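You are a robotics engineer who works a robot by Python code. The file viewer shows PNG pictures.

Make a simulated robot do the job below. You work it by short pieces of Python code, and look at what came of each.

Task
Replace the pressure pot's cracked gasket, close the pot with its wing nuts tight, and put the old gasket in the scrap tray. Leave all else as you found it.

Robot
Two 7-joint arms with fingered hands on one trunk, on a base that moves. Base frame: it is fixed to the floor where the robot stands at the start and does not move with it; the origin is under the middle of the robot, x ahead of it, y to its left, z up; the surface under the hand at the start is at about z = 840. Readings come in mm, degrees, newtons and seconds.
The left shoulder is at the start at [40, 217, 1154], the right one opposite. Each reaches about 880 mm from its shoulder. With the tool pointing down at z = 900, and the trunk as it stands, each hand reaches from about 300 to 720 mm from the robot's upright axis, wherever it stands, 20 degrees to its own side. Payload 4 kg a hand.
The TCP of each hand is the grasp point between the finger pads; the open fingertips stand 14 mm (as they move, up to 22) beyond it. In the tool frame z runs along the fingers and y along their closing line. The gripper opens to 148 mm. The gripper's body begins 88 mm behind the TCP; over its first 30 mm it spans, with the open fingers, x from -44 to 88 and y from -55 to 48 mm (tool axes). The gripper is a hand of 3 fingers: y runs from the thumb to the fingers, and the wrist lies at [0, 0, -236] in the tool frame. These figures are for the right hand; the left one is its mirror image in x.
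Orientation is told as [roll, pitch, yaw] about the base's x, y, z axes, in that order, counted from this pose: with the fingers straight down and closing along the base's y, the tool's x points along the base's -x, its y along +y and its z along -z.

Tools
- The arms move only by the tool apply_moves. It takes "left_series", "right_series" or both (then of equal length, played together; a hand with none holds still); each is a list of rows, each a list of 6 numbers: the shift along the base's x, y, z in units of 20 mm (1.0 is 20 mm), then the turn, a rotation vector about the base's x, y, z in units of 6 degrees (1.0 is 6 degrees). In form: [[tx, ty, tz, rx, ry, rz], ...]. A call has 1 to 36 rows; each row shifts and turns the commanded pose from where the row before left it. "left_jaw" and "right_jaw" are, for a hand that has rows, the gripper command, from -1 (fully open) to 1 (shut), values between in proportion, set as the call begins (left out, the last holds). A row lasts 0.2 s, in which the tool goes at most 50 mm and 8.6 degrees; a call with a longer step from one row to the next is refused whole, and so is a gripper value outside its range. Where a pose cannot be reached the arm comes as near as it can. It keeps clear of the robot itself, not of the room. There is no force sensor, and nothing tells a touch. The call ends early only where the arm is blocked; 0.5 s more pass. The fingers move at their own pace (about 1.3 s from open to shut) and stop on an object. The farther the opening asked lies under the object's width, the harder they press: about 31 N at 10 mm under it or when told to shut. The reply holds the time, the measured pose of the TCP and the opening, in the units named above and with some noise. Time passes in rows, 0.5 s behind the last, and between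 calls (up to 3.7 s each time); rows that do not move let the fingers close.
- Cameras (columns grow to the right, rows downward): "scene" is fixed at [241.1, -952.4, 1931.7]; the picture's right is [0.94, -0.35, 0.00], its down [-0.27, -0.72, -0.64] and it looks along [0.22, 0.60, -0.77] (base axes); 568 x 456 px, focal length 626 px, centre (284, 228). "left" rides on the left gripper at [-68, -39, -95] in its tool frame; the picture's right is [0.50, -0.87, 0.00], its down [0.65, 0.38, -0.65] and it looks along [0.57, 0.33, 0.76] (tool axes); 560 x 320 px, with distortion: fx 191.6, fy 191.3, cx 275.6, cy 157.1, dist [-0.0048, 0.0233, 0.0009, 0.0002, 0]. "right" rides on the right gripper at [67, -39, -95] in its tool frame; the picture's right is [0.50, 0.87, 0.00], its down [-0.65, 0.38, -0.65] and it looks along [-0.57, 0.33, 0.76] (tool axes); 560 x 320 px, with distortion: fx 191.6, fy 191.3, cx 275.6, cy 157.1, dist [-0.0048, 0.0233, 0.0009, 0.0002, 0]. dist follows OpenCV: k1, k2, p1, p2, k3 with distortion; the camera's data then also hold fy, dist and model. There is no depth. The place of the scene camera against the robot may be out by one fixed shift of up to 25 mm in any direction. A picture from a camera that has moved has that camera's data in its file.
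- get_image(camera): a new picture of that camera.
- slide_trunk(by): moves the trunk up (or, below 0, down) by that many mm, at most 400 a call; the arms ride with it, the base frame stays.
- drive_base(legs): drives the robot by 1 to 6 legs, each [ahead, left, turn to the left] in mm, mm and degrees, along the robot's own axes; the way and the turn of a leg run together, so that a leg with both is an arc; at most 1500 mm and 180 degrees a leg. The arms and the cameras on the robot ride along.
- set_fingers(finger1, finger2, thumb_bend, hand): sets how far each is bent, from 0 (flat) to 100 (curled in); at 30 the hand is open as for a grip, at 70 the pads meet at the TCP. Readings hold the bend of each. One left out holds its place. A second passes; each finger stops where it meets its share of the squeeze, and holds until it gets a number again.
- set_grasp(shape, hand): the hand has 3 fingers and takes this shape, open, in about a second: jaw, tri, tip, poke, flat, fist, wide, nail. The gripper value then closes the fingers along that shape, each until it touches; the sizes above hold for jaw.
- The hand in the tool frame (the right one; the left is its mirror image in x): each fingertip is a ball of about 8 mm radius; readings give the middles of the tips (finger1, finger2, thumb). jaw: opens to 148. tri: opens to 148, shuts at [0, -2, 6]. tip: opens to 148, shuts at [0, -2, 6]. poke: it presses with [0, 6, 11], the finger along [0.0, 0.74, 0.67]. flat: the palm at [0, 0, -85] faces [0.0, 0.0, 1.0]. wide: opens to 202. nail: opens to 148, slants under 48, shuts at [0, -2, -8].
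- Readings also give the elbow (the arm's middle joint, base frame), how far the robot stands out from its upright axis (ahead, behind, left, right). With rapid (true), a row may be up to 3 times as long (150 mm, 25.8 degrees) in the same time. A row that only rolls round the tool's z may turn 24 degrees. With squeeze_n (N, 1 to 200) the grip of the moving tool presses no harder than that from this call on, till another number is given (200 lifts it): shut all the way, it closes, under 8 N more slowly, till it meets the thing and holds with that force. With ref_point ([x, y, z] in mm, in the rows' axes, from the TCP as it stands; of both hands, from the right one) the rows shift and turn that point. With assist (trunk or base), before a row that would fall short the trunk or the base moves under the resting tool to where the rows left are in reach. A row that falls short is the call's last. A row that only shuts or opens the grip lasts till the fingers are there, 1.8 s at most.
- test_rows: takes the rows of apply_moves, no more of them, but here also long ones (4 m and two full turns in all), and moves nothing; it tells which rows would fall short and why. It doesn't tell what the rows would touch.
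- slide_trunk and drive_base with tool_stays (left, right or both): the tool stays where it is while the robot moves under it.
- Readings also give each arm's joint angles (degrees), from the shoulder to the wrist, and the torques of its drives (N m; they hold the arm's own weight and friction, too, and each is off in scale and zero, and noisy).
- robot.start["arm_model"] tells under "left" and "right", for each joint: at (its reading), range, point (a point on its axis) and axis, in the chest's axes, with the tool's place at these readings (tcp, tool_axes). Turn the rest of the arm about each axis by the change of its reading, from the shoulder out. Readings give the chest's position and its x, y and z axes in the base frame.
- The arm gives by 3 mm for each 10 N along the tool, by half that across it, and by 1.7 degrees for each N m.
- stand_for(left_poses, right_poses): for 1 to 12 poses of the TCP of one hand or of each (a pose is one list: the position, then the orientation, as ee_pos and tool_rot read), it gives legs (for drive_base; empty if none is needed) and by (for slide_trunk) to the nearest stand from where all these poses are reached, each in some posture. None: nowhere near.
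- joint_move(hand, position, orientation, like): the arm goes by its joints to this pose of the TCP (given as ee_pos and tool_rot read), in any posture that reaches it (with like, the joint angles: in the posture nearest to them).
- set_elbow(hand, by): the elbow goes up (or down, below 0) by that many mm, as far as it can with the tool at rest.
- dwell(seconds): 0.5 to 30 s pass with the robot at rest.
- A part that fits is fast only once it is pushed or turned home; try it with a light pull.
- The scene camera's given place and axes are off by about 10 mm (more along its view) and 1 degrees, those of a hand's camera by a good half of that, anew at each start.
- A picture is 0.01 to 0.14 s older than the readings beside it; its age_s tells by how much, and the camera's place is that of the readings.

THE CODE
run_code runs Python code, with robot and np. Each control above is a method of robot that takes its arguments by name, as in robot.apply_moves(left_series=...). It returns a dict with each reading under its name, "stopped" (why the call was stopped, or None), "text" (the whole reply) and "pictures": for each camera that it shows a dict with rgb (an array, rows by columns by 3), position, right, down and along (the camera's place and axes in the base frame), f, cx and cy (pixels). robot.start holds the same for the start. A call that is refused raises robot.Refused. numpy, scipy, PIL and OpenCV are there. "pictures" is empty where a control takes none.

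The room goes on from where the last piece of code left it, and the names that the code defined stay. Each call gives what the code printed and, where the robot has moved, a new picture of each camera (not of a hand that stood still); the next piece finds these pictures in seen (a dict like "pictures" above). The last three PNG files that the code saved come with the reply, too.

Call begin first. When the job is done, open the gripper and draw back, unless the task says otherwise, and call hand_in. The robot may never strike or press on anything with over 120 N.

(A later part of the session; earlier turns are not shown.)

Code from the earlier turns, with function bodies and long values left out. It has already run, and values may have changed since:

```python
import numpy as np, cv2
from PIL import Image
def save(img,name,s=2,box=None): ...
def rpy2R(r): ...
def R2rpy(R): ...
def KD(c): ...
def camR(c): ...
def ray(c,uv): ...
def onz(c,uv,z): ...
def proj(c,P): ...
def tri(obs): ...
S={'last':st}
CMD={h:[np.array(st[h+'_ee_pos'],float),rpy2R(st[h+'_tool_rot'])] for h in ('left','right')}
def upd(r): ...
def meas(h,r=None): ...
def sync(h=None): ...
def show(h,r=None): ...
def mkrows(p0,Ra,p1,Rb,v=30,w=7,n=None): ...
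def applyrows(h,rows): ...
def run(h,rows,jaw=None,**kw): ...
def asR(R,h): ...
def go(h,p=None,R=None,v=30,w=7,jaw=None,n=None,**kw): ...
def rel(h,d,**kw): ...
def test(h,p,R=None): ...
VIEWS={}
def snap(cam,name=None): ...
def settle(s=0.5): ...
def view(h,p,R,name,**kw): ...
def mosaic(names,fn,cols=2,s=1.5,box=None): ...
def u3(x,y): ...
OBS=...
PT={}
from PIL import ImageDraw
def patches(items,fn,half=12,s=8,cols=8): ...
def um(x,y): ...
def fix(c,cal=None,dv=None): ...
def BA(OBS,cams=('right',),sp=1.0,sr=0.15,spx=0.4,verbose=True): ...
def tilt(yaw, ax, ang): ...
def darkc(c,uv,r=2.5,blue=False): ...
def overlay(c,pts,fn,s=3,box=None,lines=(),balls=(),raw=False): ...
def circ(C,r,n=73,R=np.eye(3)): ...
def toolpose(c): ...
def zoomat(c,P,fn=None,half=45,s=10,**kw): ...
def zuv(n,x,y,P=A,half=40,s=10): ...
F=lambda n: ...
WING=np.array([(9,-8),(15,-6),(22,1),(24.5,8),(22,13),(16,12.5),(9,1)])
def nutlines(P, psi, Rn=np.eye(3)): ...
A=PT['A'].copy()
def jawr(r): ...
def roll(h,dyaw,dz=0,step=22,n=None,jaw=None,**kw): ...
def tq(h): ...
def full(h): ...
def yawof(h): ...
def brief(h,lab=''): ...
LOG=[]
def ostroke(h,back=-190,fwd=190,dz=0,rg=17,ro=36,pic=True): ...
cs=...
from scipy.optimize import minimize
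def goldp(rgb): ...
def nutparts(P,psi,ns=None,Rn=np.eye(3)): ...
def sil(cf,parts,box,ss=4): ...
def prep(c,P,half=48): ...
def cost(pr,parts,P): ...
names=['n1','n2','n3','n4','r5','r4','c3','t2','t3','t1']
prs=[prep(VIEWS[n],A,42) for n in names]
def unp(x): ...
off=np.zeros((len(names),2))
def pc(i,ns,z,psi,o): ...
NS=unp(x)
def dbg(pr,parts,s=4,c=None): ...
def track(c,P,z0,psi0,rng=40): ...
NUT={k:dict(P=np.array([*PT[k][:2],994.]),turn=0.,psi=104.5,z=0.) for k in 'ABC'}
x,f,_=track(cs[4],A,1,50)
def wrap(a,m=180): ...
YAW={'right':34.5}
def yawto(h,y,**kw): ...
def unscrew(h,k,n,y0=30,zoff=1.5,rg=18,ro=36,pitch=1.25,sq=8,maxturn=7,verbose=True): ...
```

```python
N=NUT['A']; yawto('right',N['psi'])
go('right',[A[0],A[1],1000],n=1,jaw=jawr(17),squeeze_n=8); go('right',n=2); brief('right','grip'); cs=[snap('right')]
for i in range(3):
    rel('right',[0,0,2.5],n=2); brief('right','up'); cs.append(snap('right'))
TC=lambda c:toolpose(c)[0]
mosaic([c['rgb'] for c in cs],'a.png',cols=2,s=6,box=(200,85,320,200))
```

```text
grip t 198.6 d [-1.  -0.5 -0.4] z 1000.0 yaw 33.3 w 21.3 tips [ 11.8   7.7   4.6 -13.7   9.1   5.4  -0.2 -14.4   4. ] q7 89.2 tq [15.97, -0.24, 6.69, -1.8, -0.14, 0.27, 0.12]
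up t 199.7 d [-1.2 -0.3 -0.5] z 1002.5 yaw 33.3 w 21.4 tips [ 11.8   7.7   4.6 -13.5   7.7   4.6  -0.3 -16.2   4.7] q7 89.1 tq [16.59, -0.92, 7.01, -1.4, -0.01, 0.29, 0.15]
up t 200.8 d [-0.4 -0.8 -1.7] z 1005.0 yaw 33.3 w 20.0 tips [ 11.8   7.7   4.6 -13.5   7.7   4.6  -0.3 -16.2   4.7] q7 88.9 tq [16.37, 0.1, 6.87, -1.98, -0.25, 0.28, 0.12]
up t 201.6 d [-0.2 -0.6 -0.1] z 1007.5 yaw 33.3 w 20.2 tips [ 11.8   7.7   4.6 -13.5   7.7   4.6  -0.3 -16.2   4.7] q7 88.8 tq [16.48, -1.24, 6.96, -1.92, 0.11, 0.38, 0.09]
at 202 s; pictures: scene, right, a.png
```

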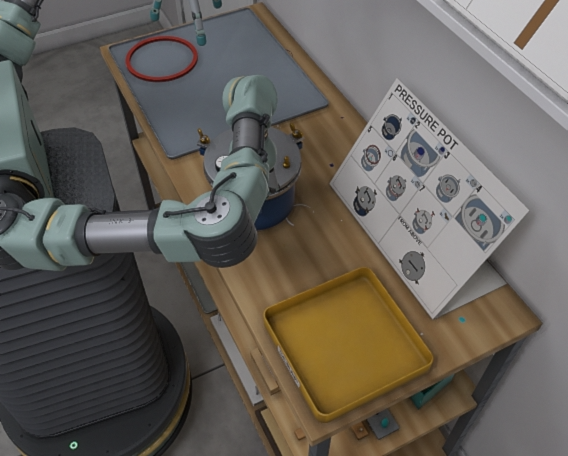

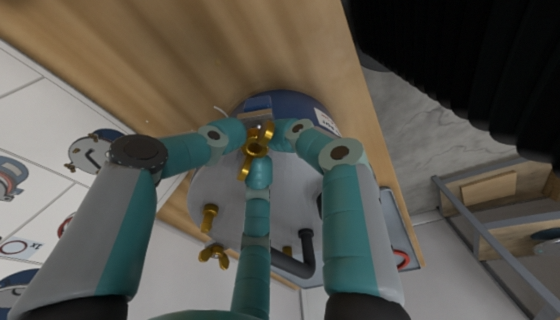

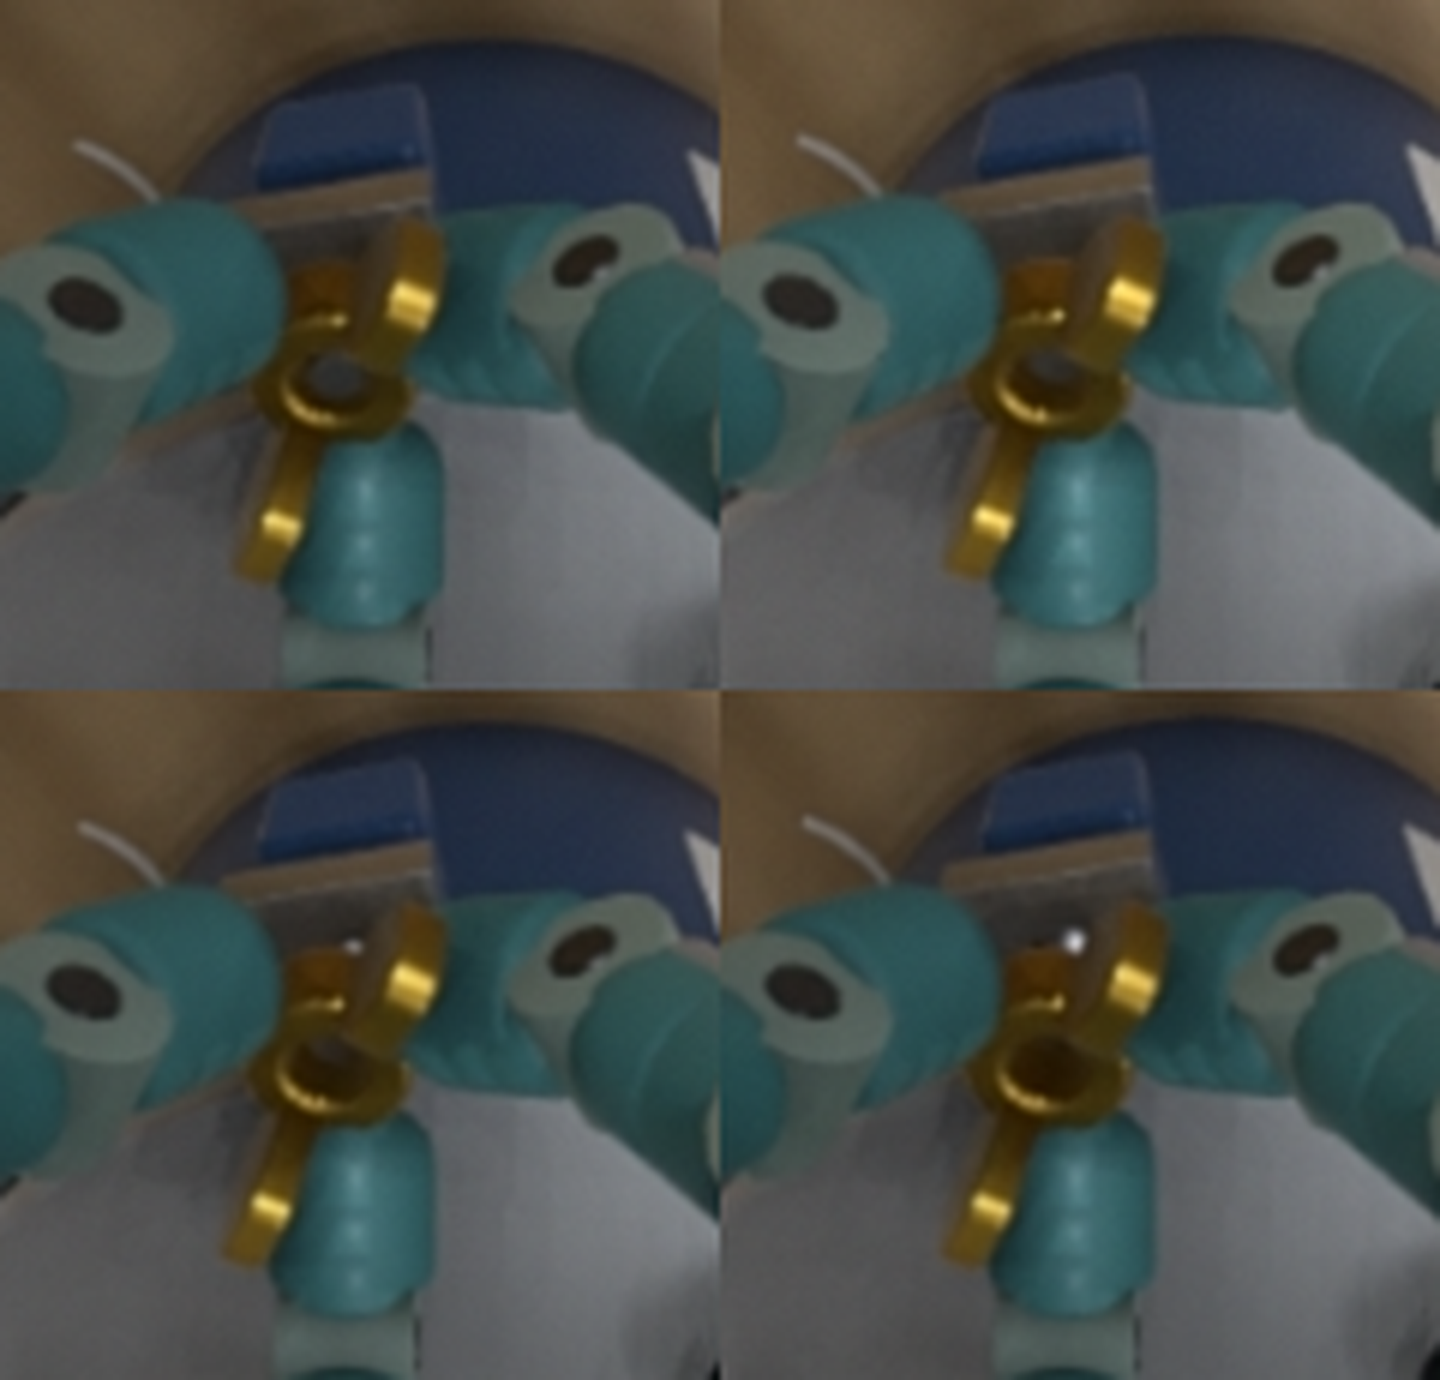

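```python
rel('right',[0,0,10],n=4); brief('right','up'); rel('right',[0,0,25],n=4); brief('right','up'); cA=snap('right','holdA')
def ortho(c,z,xr,yr,s=1.5,cf=None):
    cf=cf or fix(c)
    xs=np.arange(xr[1],xr[0],-1/s); ys=np.arange(yr[1],yr[0],-1/s)
    X,Y=np.meshgrid(xs,ys,indexing='ij'); P=np.c_[X.ravel(),Y.ravel(),np.full(X.size,z)]
    Q=(P-cf['position'])@camR(cf); K,D=KD(cf)
    x=Q[:,0]/Q[:,2]; y=Q[:,1]/Q[:,2]; r2=x*x+y*y; k=1+D[0]*r2+D[1]*r2*r2
    u=K[0,0]*(x*k+2*D[2]*x*y+D[3]*(r2+2*x*x))+K[0,2]; v=K[1,1]*(y*k+D[2]*(r2+2*y*y)+2*D[3]*x*y)+K[1,2]
    u[Q[:,2]<1]=-10
    return cv2.remap(c['rgb'],u.reshape(X.shape).astype(np.float32),v.reshape(X.shape).astype(np.float32),cv2.INTER_CUBIC)
def grid(im,xr,yr,s=1.5,step=50):
    im=Image.fromarray(im); d=ImageDraw.Draw(im,'RGBA')
    for x in range(int(np.ceil(xr[0]/step)*step),int(xr[1]),step): d.line([(0,(xr[1]-x)*s),(im.width,(xr[1]-x)*s)],fill=(0,255,0,90)); d.text((2,(xr[1]-x)*s),str(x),fill=(0,255,0))
    for y in range(int(np.ceil(yr[0]/step)*step),int(yr[1]),step): d.line([((yr[1]-y)*s,0),((yr[1]-y)*s,im.height)],fill=(0,255,0,90)); d.text(((yr[1]-y)*s+2,2),str(y),fill=(0,255,0))
    return np.array(im)
OBS['A']['s0']=(256,196); del OBS['A']['s0']
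xr,yr=(330,830),(-600,100)
mosaic([grid(ortho(VIEWS[n],840,xr,yr,1.2),xr,yr,1.2) for n in ('c0','r6','r4','t3')],'a.png',s=1)
save(cA,'b.png',6,(190,80,330,210))
```

```text
up t 203.0 d [ 0.3 -1.5  0.2] z 1017.5 yaw 33.3 w 18.0 tips [ 11.3   7.    3.5 -10.9   6.4   4.   -0.4 -14.    4.1] q7 87.9 tq [16.03, -1.98, 6.9, -1.64, 0.23, 0.2, 0.12]
up t 204.4 d [-1.2 -1.3 -0.8] z 1042.5 yaw 33.3 w 17.3 tips [ 14.4   7.9   5.6 -13.4   9.4   5.7   0.5 -17.3   6.1] q7 85.9 tq [15.87, -2.15, 6.77, -2.0, 0.3, 0.29, 0.08]
at 204 s; pictures: scene, right, a.png, b.png
```

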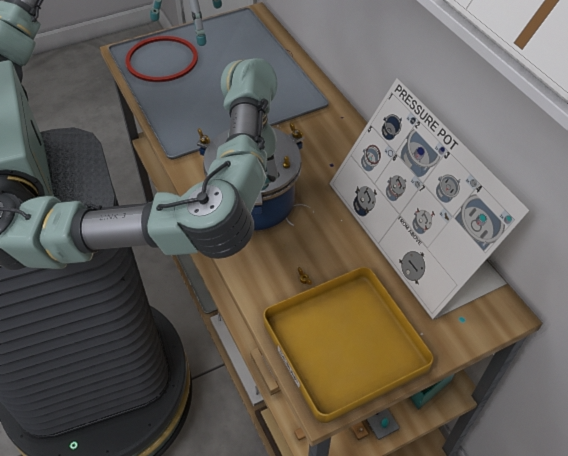

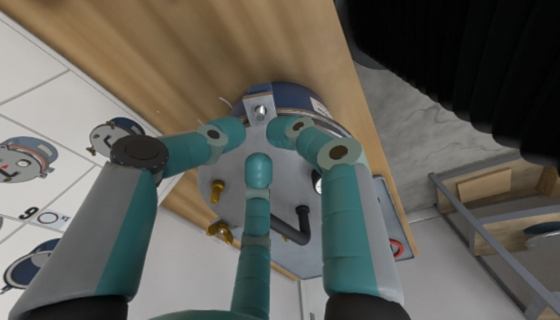

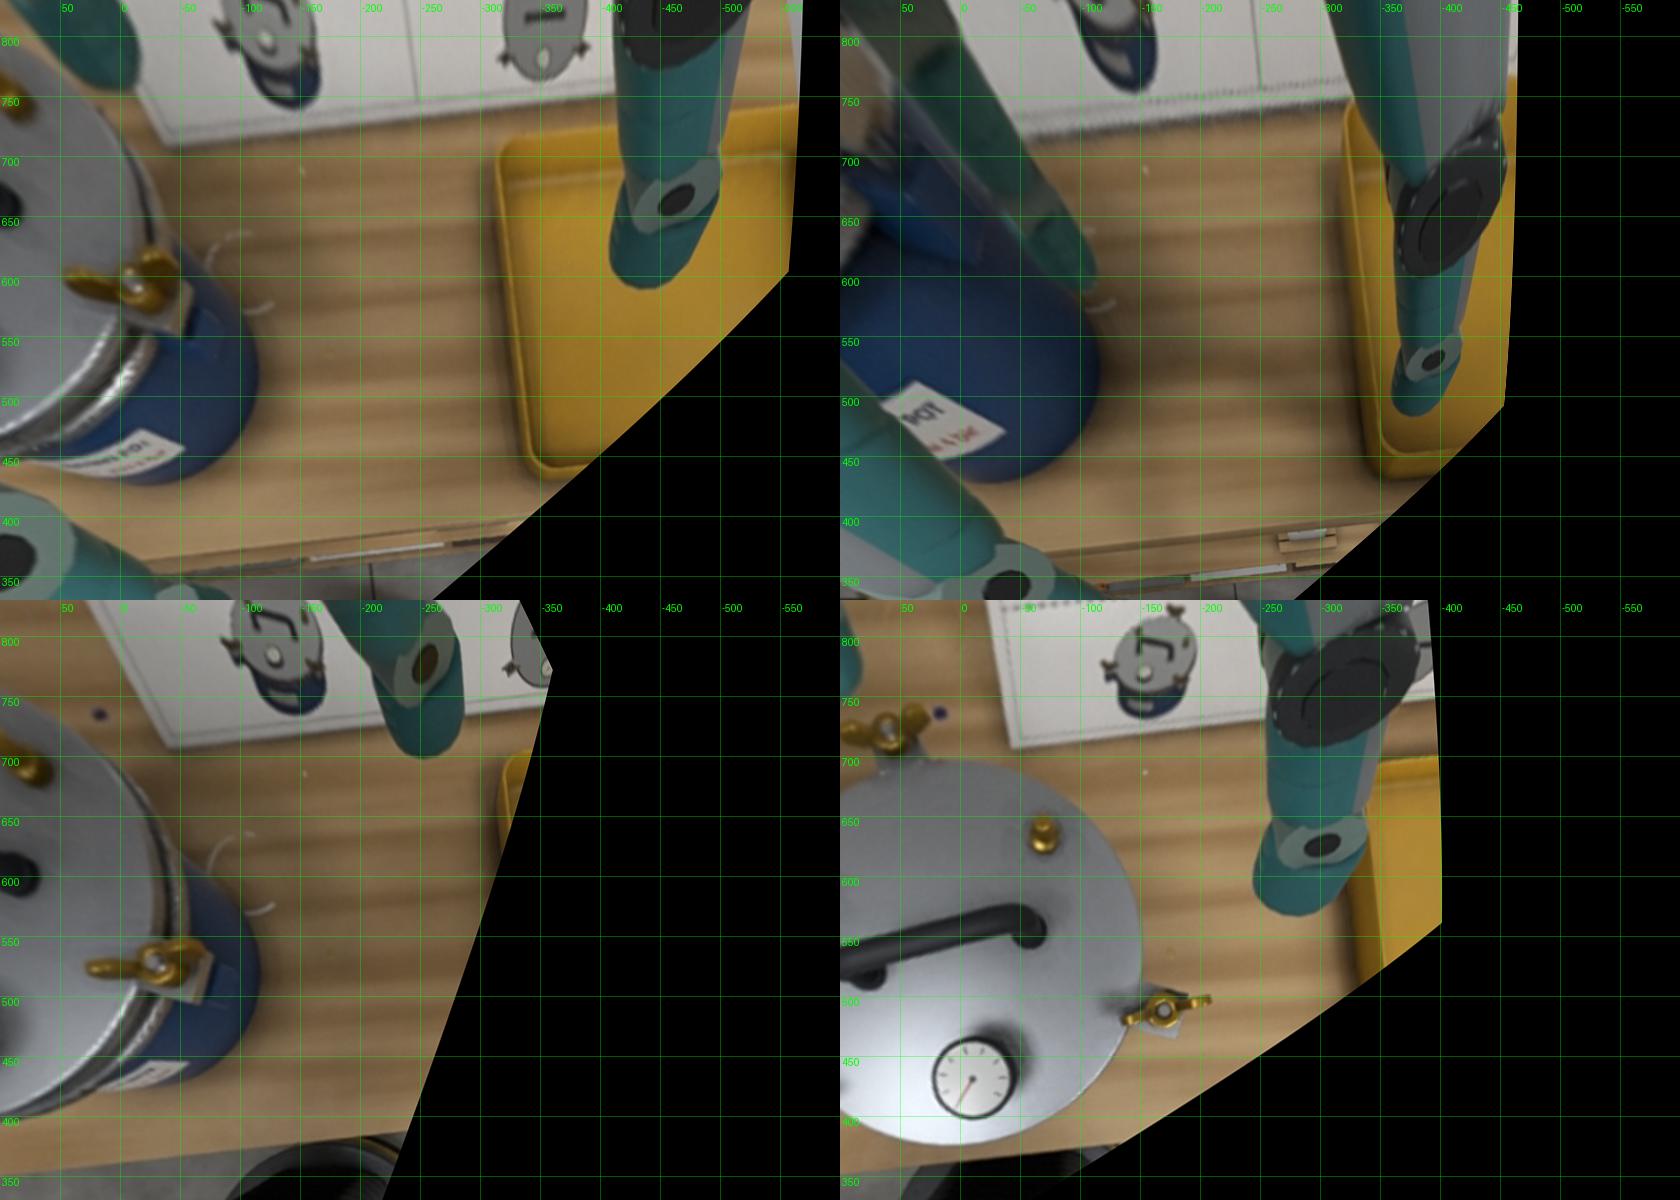

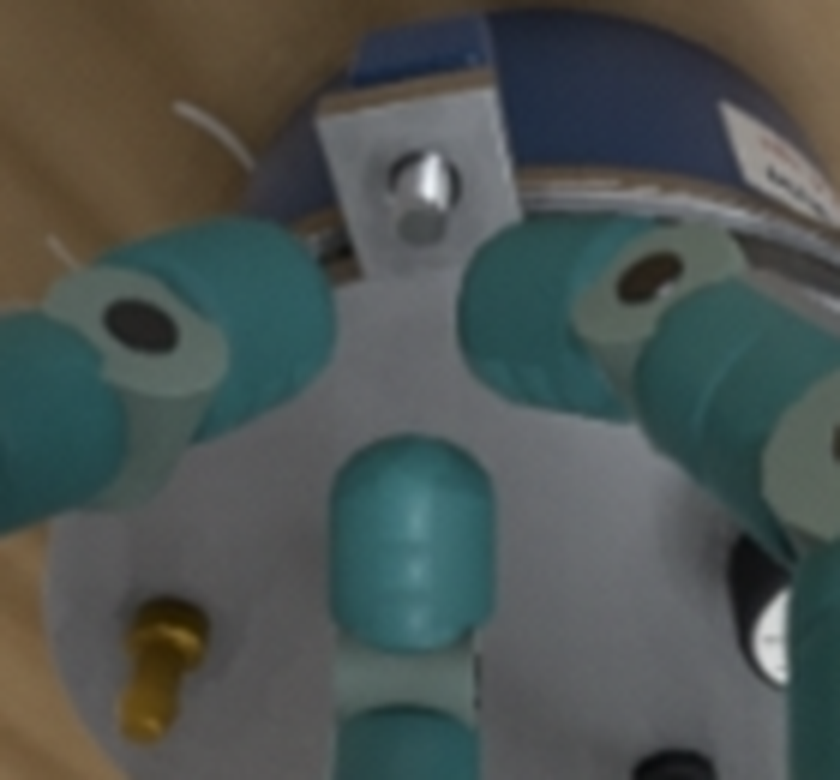

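```python
go('right',[520,-250,1060],None,jaw=-1)
view('right',[530,-250,1000],[0,0,33.3],'d1')
ims=[]
for sh in ('tip','nail','tri'):
    upd(robot.set_grasp(shape=sh,hand='right')); print(sh,S['last']['right_fingertips'],S['last']['right_bend'])
    for j in (0.4,0.7,0.85,1):
        go('right',jaw=j,n=1); print('  ',j,S['last']['right_grip_width'],S['last']['right_fingertips'],S['last']['right_bend'])
        if j in (0.7,1): ims.append(snap('right'))
upd(robot.set_grasp(shape='jaw',hand='right'))
mosaic(ims,'a.png',s=2,box=(90,40,430,260))
save(VIEWS['d1'],'b.png',3)
```

```text
d1 [ 529.2 -251.5 1001.5] [ 0.4  0.2 33.8] camoff [ 69.2 -38.6 -94.3] base [-2.1 -1.  -0.7] [105.8, 42.6, -99.4, 92.3, -114.2, 110.7, 69.2]
tip [[72.1, 41.3, 5.8], [-70.6, 41.4, 6.3], [0.2, -82.4, 5.7]] [30.0, 29.0, 30.0]
   0.4 42.6 [[25.9, 15.4, 5.6], [-26.2, 14.9, 5.8], [0.0, -31.1, 6.4]] [58.0, 58.0, 58.0]
   0.7 21.0 [[15.9, 9.2, 6.0], [-14.8, 9.0, 6.3], [0.4, -17.9, 6.1]] [65.0, 65.0, 64.0]
   0.85 12.6 [[7.3, 4.6, 3.3], [-6.0, 3.5, 2.7], [-0.2, -9.6, 2.9]] [71.0, 71.0, 67.0]
   1 0.1 [[6.5, 4.1, 6.2], [-6.0, 4.3, 6.7], [0.5, -5.9, 5.6]] [70.0, 70.0, 70.0]
nail [[68.3, 38.7, 7.4], [-68.7, 40.3, 7.0], [-0.1, -77.9, 6.4]] [32.0, 31.0, 33.0]
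   0.4 46.2 [[25.9, 15.5, -7.7], [-26.0, 15.3, -8.7], [-0.4, -30.3, -8.2]] [62.0, 62.0, 51.0]
   0.7 21.9 [[15.7, 9.0, -8.2], [-15.5, 9.3, -7.3], [0.7, -18.4, -7.9]] [70.0, 70.0, 57.0]
   0.85 9.9 [[11.0, 7.3, -8.2], [-11.1, 5.7, -8.3], [-0.4, -12.8, -8.0]] [72.0, 72.0, 61.0]
   1 0.2 [[5.8, 4.0, -7.6], [-6.4, 3.3, -8.0], [0.1, -7.1, -8.0]] [75.0, 75.0, 64.0]
tri [[65.7, 38.0, 7.4], [-65.6, 37.5, 7.8], [0.1, -76.7, 7.7]] [33.0, 34.0, 32.0]
   0.4 43.3 [[24.8, 14.7, 5.9], [-25.4, 15.1, 6.1], [0.0, -30.0, 5.9]] [58.0, 58.0, 58.0]
   0.7 22.0 [[15.9, 9.3, 6.4], [-14.8, 8.3, 6.4], [-0.4, -17.8, 4.7]] [65.0, 65.0, 64.0]
   0.85 11.9 [[7.0, 4.5, 3.3], [-7.6, 4.2, 3.7], [-0.3, -10.5, 4.4]] [71.0, 71.0, 67.0]
   1 0.0 [[5.2, 3.2, 6.0], [-5.7, 2.9, 6.2], [0.3, -6.6, 6.1]] [70.0, 70.0, 70.0]
at 232 s; pictures: scene, right, a.png, b.png
```

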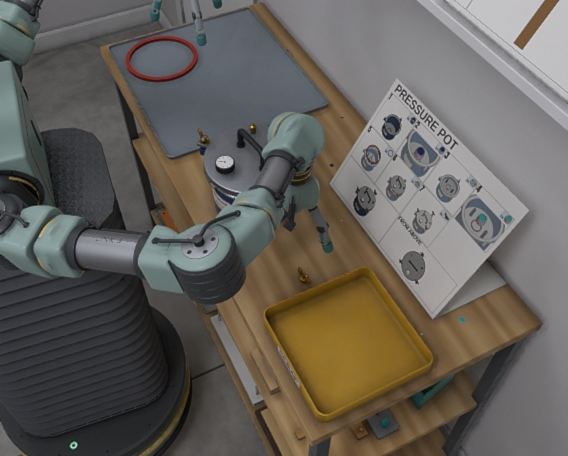

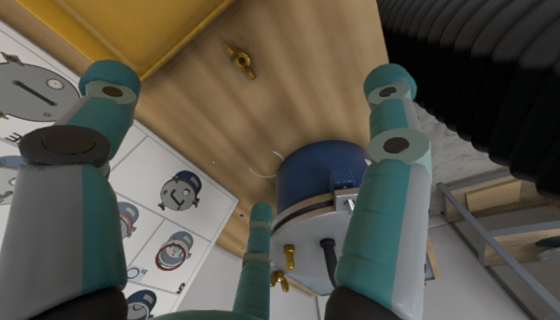

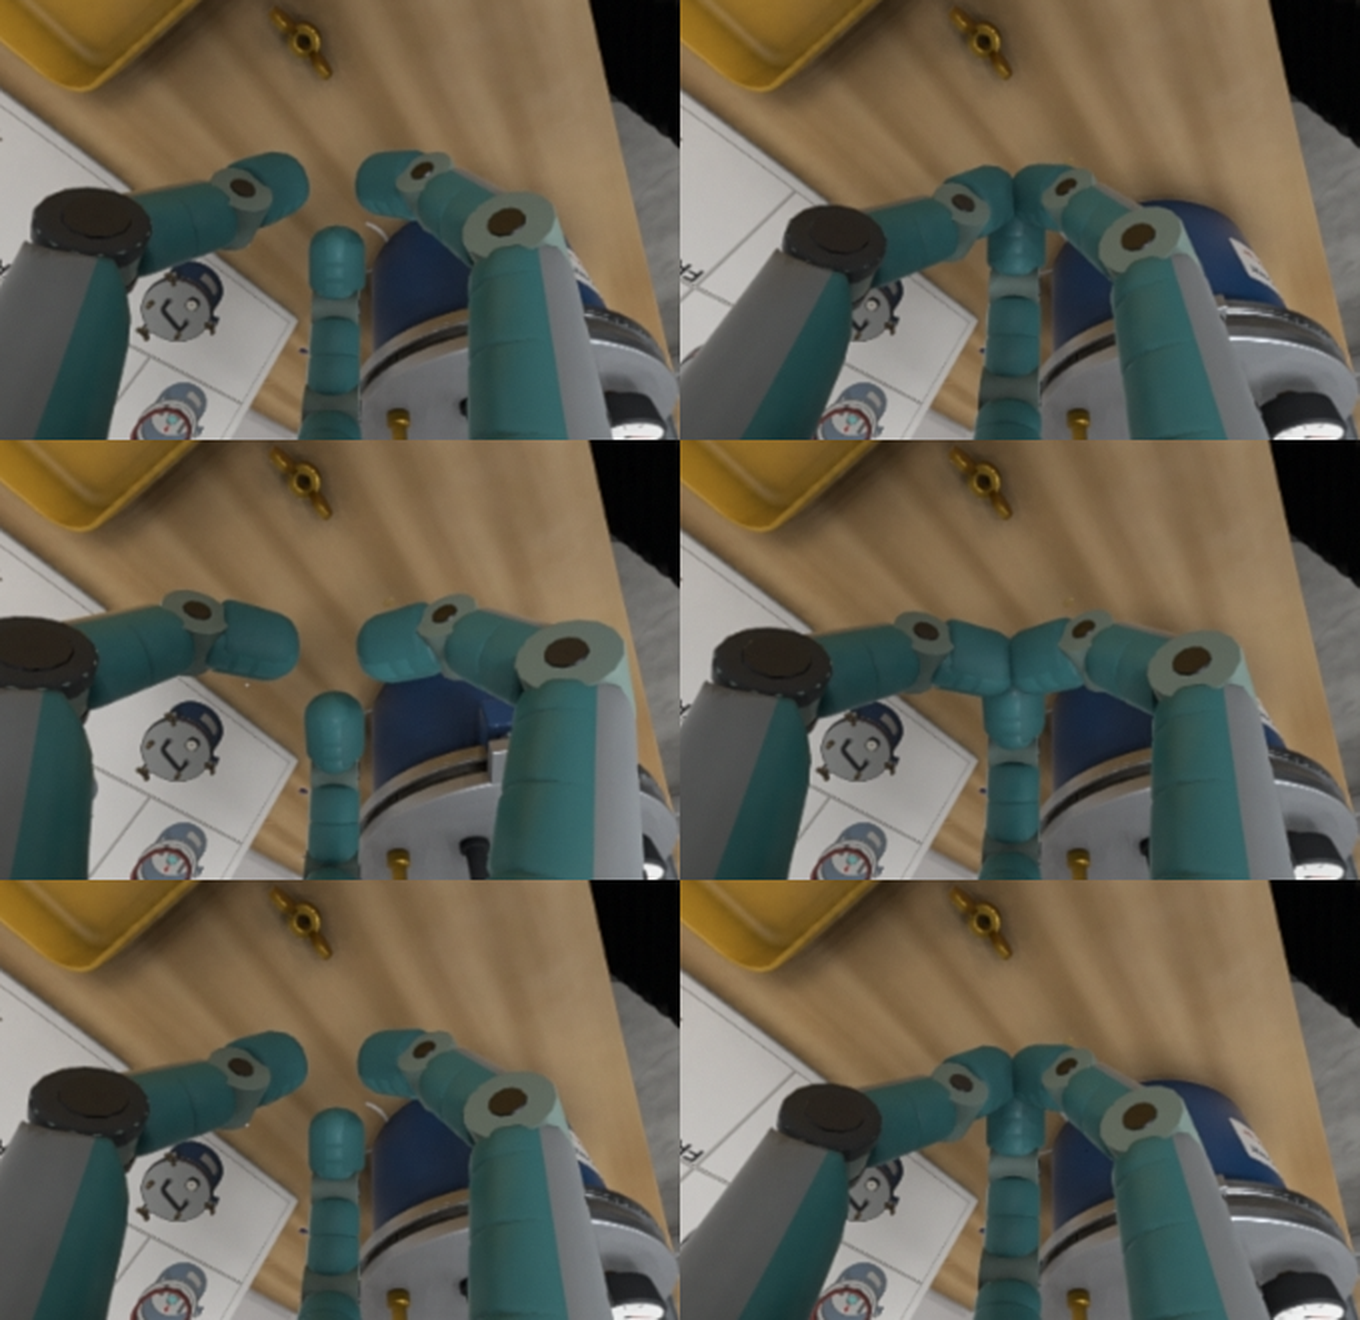

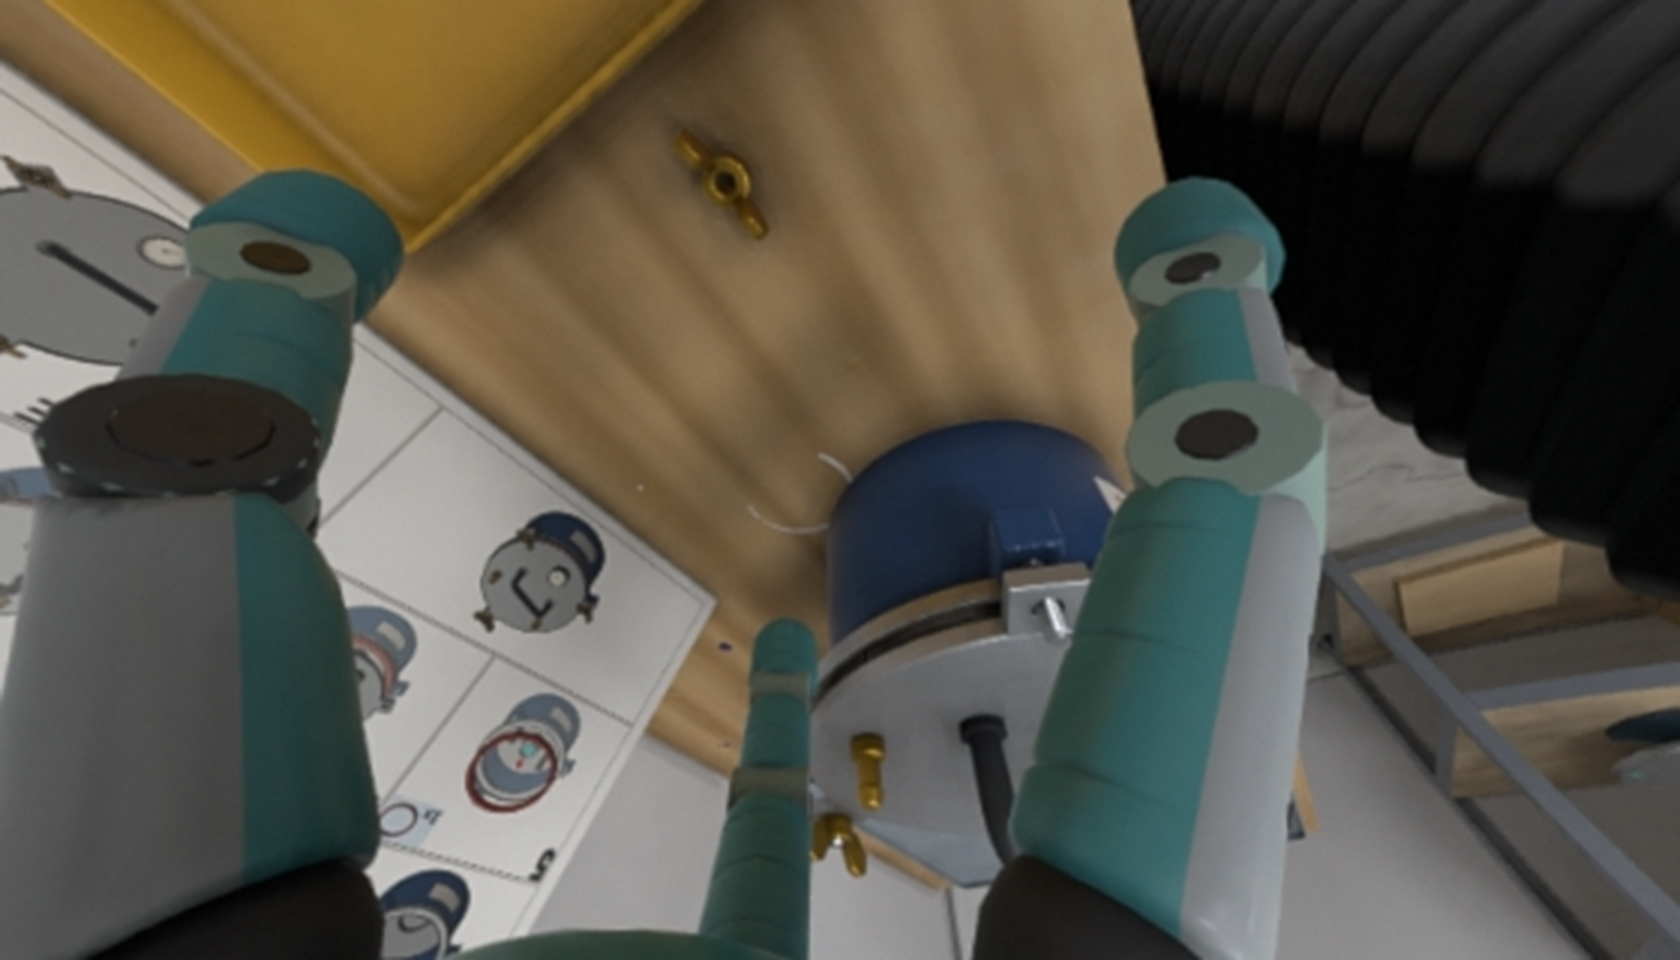

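```python
Pn=onz(fix(VIEWS['d1']),u3(727,182),851); print(Pn)
go('right',jaw=jawr(45),n=1)
view('right',[Pn[0],Pn[1]+10,920],[0,0,10],'d2')
view('right',[Pn[0],Pn[1]+10,920],[0,0,65],'d3')
ims=[]
for n in ('d1','d2','d3'):
    x,f,im=track(VIEWS[n],Pn,0,90,rng=88); print(n,x,f); ims+=[im]
for n in ('d1','d2','d3'): ims.append(np.array(zoomat(VIEWS[n],Pn,half=32,s=6)))
mosaic(ims,'a.png',cols=3,s=1.3)
```

```text
[ 544.  -276.8  851. ]
d2 [ 543.3 -268.7  919.4] [ 0.2  0.1 10.3] camoff [ 67.  -38.8 -95.7] base [-0.1  0.1  0.7] [96.3, 43.5, -98.9, 89.7, -117.5, 102.9, 93.3]
d3 [ 544.2 -268.6  919.9] [ 0.2  0.2 65.3] camoff [ 69.1 -38.  -95.3] base [-1.8 -1.5  0.3] [99.7, 42.9, -104.5, 89.8, -113.2, 98.8, 40.1]
d1 [  2.7 103.8  -0.6] 347.76919631883396
d2 [  6.  103.6  -0.7] 113.24566225013538
d3 [ -0.7 104.3  -2.4] 94.39093377585253
at 239 s; pictures: scene, right, a.png
```

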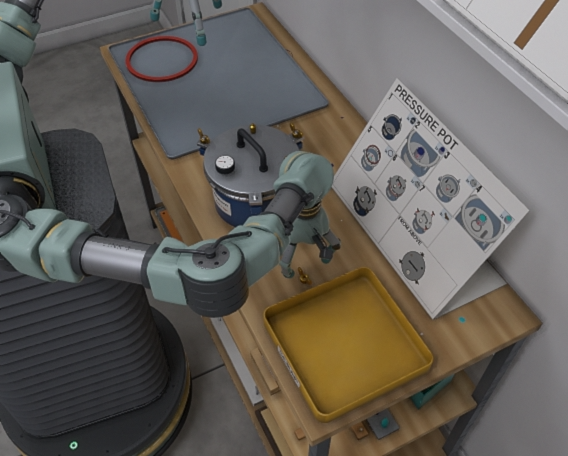

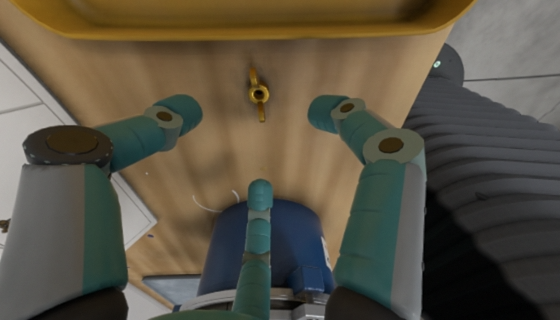

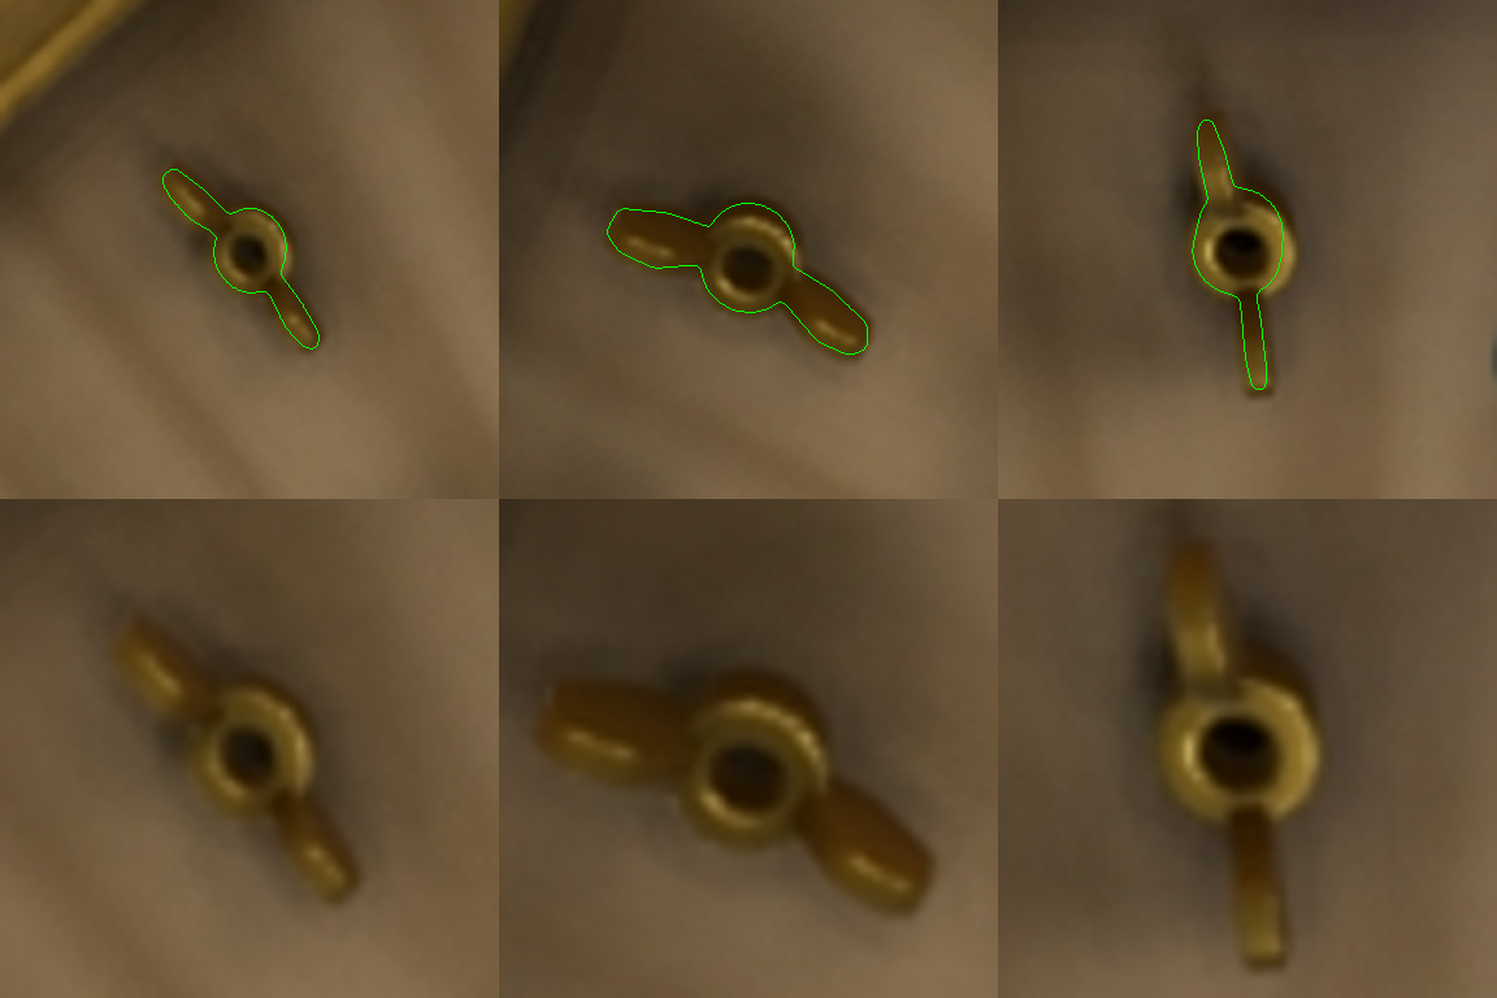

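```python
def fitnut(cs,P0,psi0,fixz=None,half=42):
    prs=[prep(c,P0,half) for c in cs]
    def f(x):
        P=np.array([x[0],x[1],x[3] if fixz is None else fixz]); return sum(cost(pr,nutparts(P,x[2]),P) for pr in prs)
    x0=np.array([P0[0],P0[1],psi0,P0[2]])
    s=minimize(f,x0,method='Nelder-Mead',options=dict(xatol=.05,fatol=.05,initial_simplex=x0+np.vstack([np.zeros(4),np.diag([3,3,6,3])])))
    x=s.x; P=np.array([x[0],x[1],x[3] if fixz is None else fixz])
    return P,x[2],s.fun,[dbg(pr,nutparts(P,x[2])) for pr in prs]
Pn,psi,f,ims=fitnut([VIEWS[n] for n in ('d2','d3')],Pn+[2,0,0],104); print(Pn,psi,f)
Pn,psi,f,ims=fitnut([VIEWS[n] for n in ('d2','d3')],Pn,104,fixz=851.5); print(Pn,psi,f)
YAW['right']=65.
go('right',[Pn[0],Pn[1],890],None,jaw=jawr(27)); yawto('right',psi); settle(); c1=snap('right')
P2,psi2,f,im2=fitnut([c1],Pn,psi,fixz=851.5); print(P2,psi2,f)
go('right',[Pn[0],Pn[1],860],v=8); settle(); c2=snap('right'); brief('right')
P3,psi3,f,im3=fitnut([c2],Pn,psi,fixz=851.5); print(P3,psi3,f)
mosaic(ims+im2+im3,'a.png',cols=4,s=1)
```

```text
[ 545.9 -277.9  854. ] 104.31803947848145 178.8257814472209
[ 546.5 -277.3  851.5] 104.03975772986357 189.71512167359526
[ 546.1 -278.2  851.5] 102.36491363742512 177.9101325348625
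 t 243.3 d [ 0.3 -1.4 -1.6] z 860.0 yaw 104.0 w 37.4 tips [ 24.6  13.5   5.7 -23.2  12.5   5.9   0.1 -27.1   6.2] q7 3.2 tq [15.94, -0.22, 6.47, -0.99, 0.08, 0.11, 0.11]
[ 545.8 -279.   851.5] 101.43485377893407 270.7582981594287
at 243 s; pictures: scene, right, a.png
```

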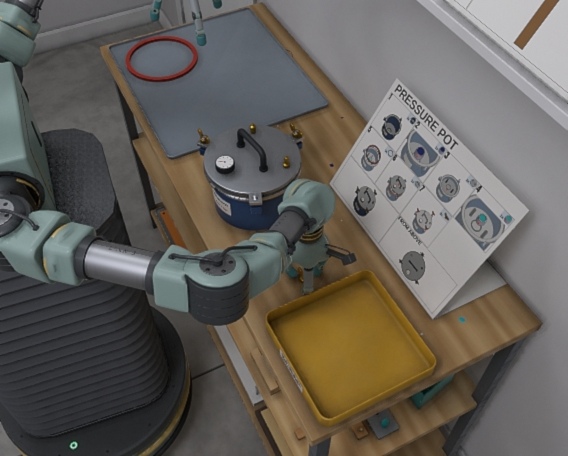

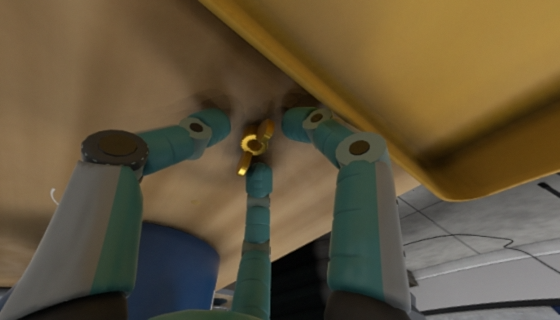

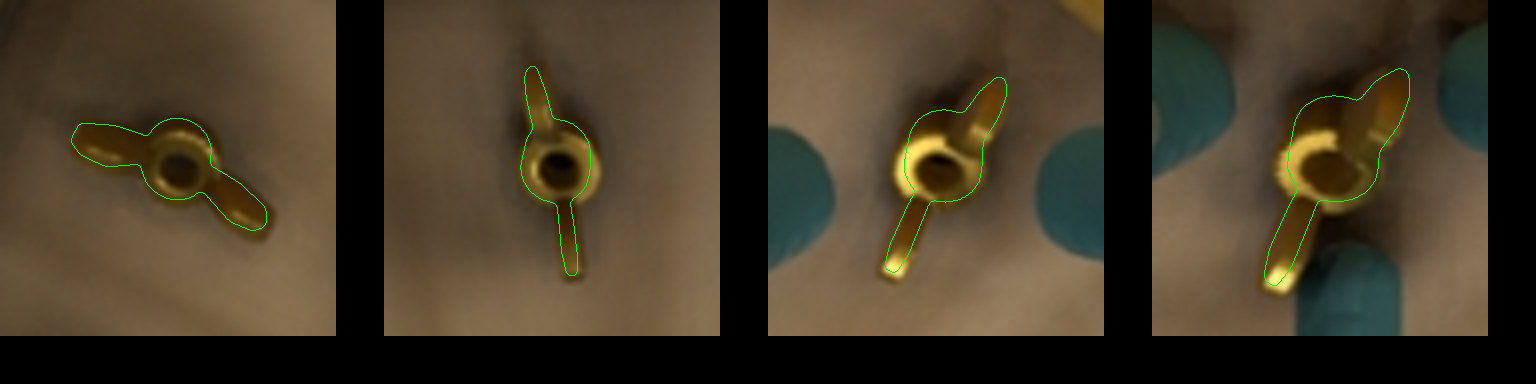

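```python
sc=snap('scene'); 
d=np.abs(sc['rgb'].astype(int)-VIEWS['s0']['rgb'].astype(int)).astype(np.uint8); save(np.clip(d.astype(int)*3,0,255),'b.png',2)
go('right',jaw=jawr(23),n=1)
go('right',[546.2,-277.8,855],n=2); brief('right','down'); cs=[snap('right')]
go('right',jaw=1,n=1,squeeze_n=5); brief('right','shut'); settle(); brief('right','shut'); cs.append(snap('right'))
rel('right',[0,0,5],n=2); brief('right','up'); cs.append(snap('right'))
settle(2); brief('right','wait'); cs.append(snap('right'))
mosaic([c['rgb'] for c in cs],'a.png',cols=2,s=6,box=(200,85,320,200))
```

```text
down t 245.1 d [-0.1 -1.9 -0.2] z 855.0 yaw 104.0 w 29.6 tips [ 20.9  10.5   5.9 -21.2  11.3   6.9   0.  -23.2   6.4] q7 3.4 tq [14.72, -0.34, 6.27, -0.68, 0.11, 0.2, 0.18]
shut t 246.0 d [-0.9 -2.2  1.2] z 855.0 yaw 104.0 w 13.1 tips [ 11.6   7.6   6.7 -13.9   8.9   7.3   0.  -18.3   6.9] q7 3.4 tq [13.94, -0.95, 5.36, -0.99, 0.15, 0.16, 0.09]
shut t 246.5 d [-0.5 -2.5  0.7] z 855.0 yaw 104.0 w 13.8 tips [ 11.    7.2   4.7 -12.8   8.6   6.2   0.4 -16.4   5.8] q7 3.5 tq [14.4, -0.35, 5.5, -0.39, 0.25, 0.33, 0.17]
up t 247.5 d [-0.8 -2.5 -1.4] z 860.0 yaw 104.0 w 13.5 tips [ 11.    7.2   4.7 -12.8   8.6   6.2   0.4 -16.4   5.8] q7 3.1 tq [16.52, -1.71, 6.87, -1.12, 0.23, 0.18, 0.1]
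wait t 249.5 d [-0.7 -2.5 -1.4] z 860.0 yaw 104.0 w 13.0 tips [ 10.3   6.7   6.2 -14.7   8.    6.8   0.2 -16.2   7.7] q7 3.1 tq [16.29, -1.07, 6.9, -0.85, 0.22, 0.15, 0.12]
at 250 s; pictures: scene, right, b.png, a.png
```

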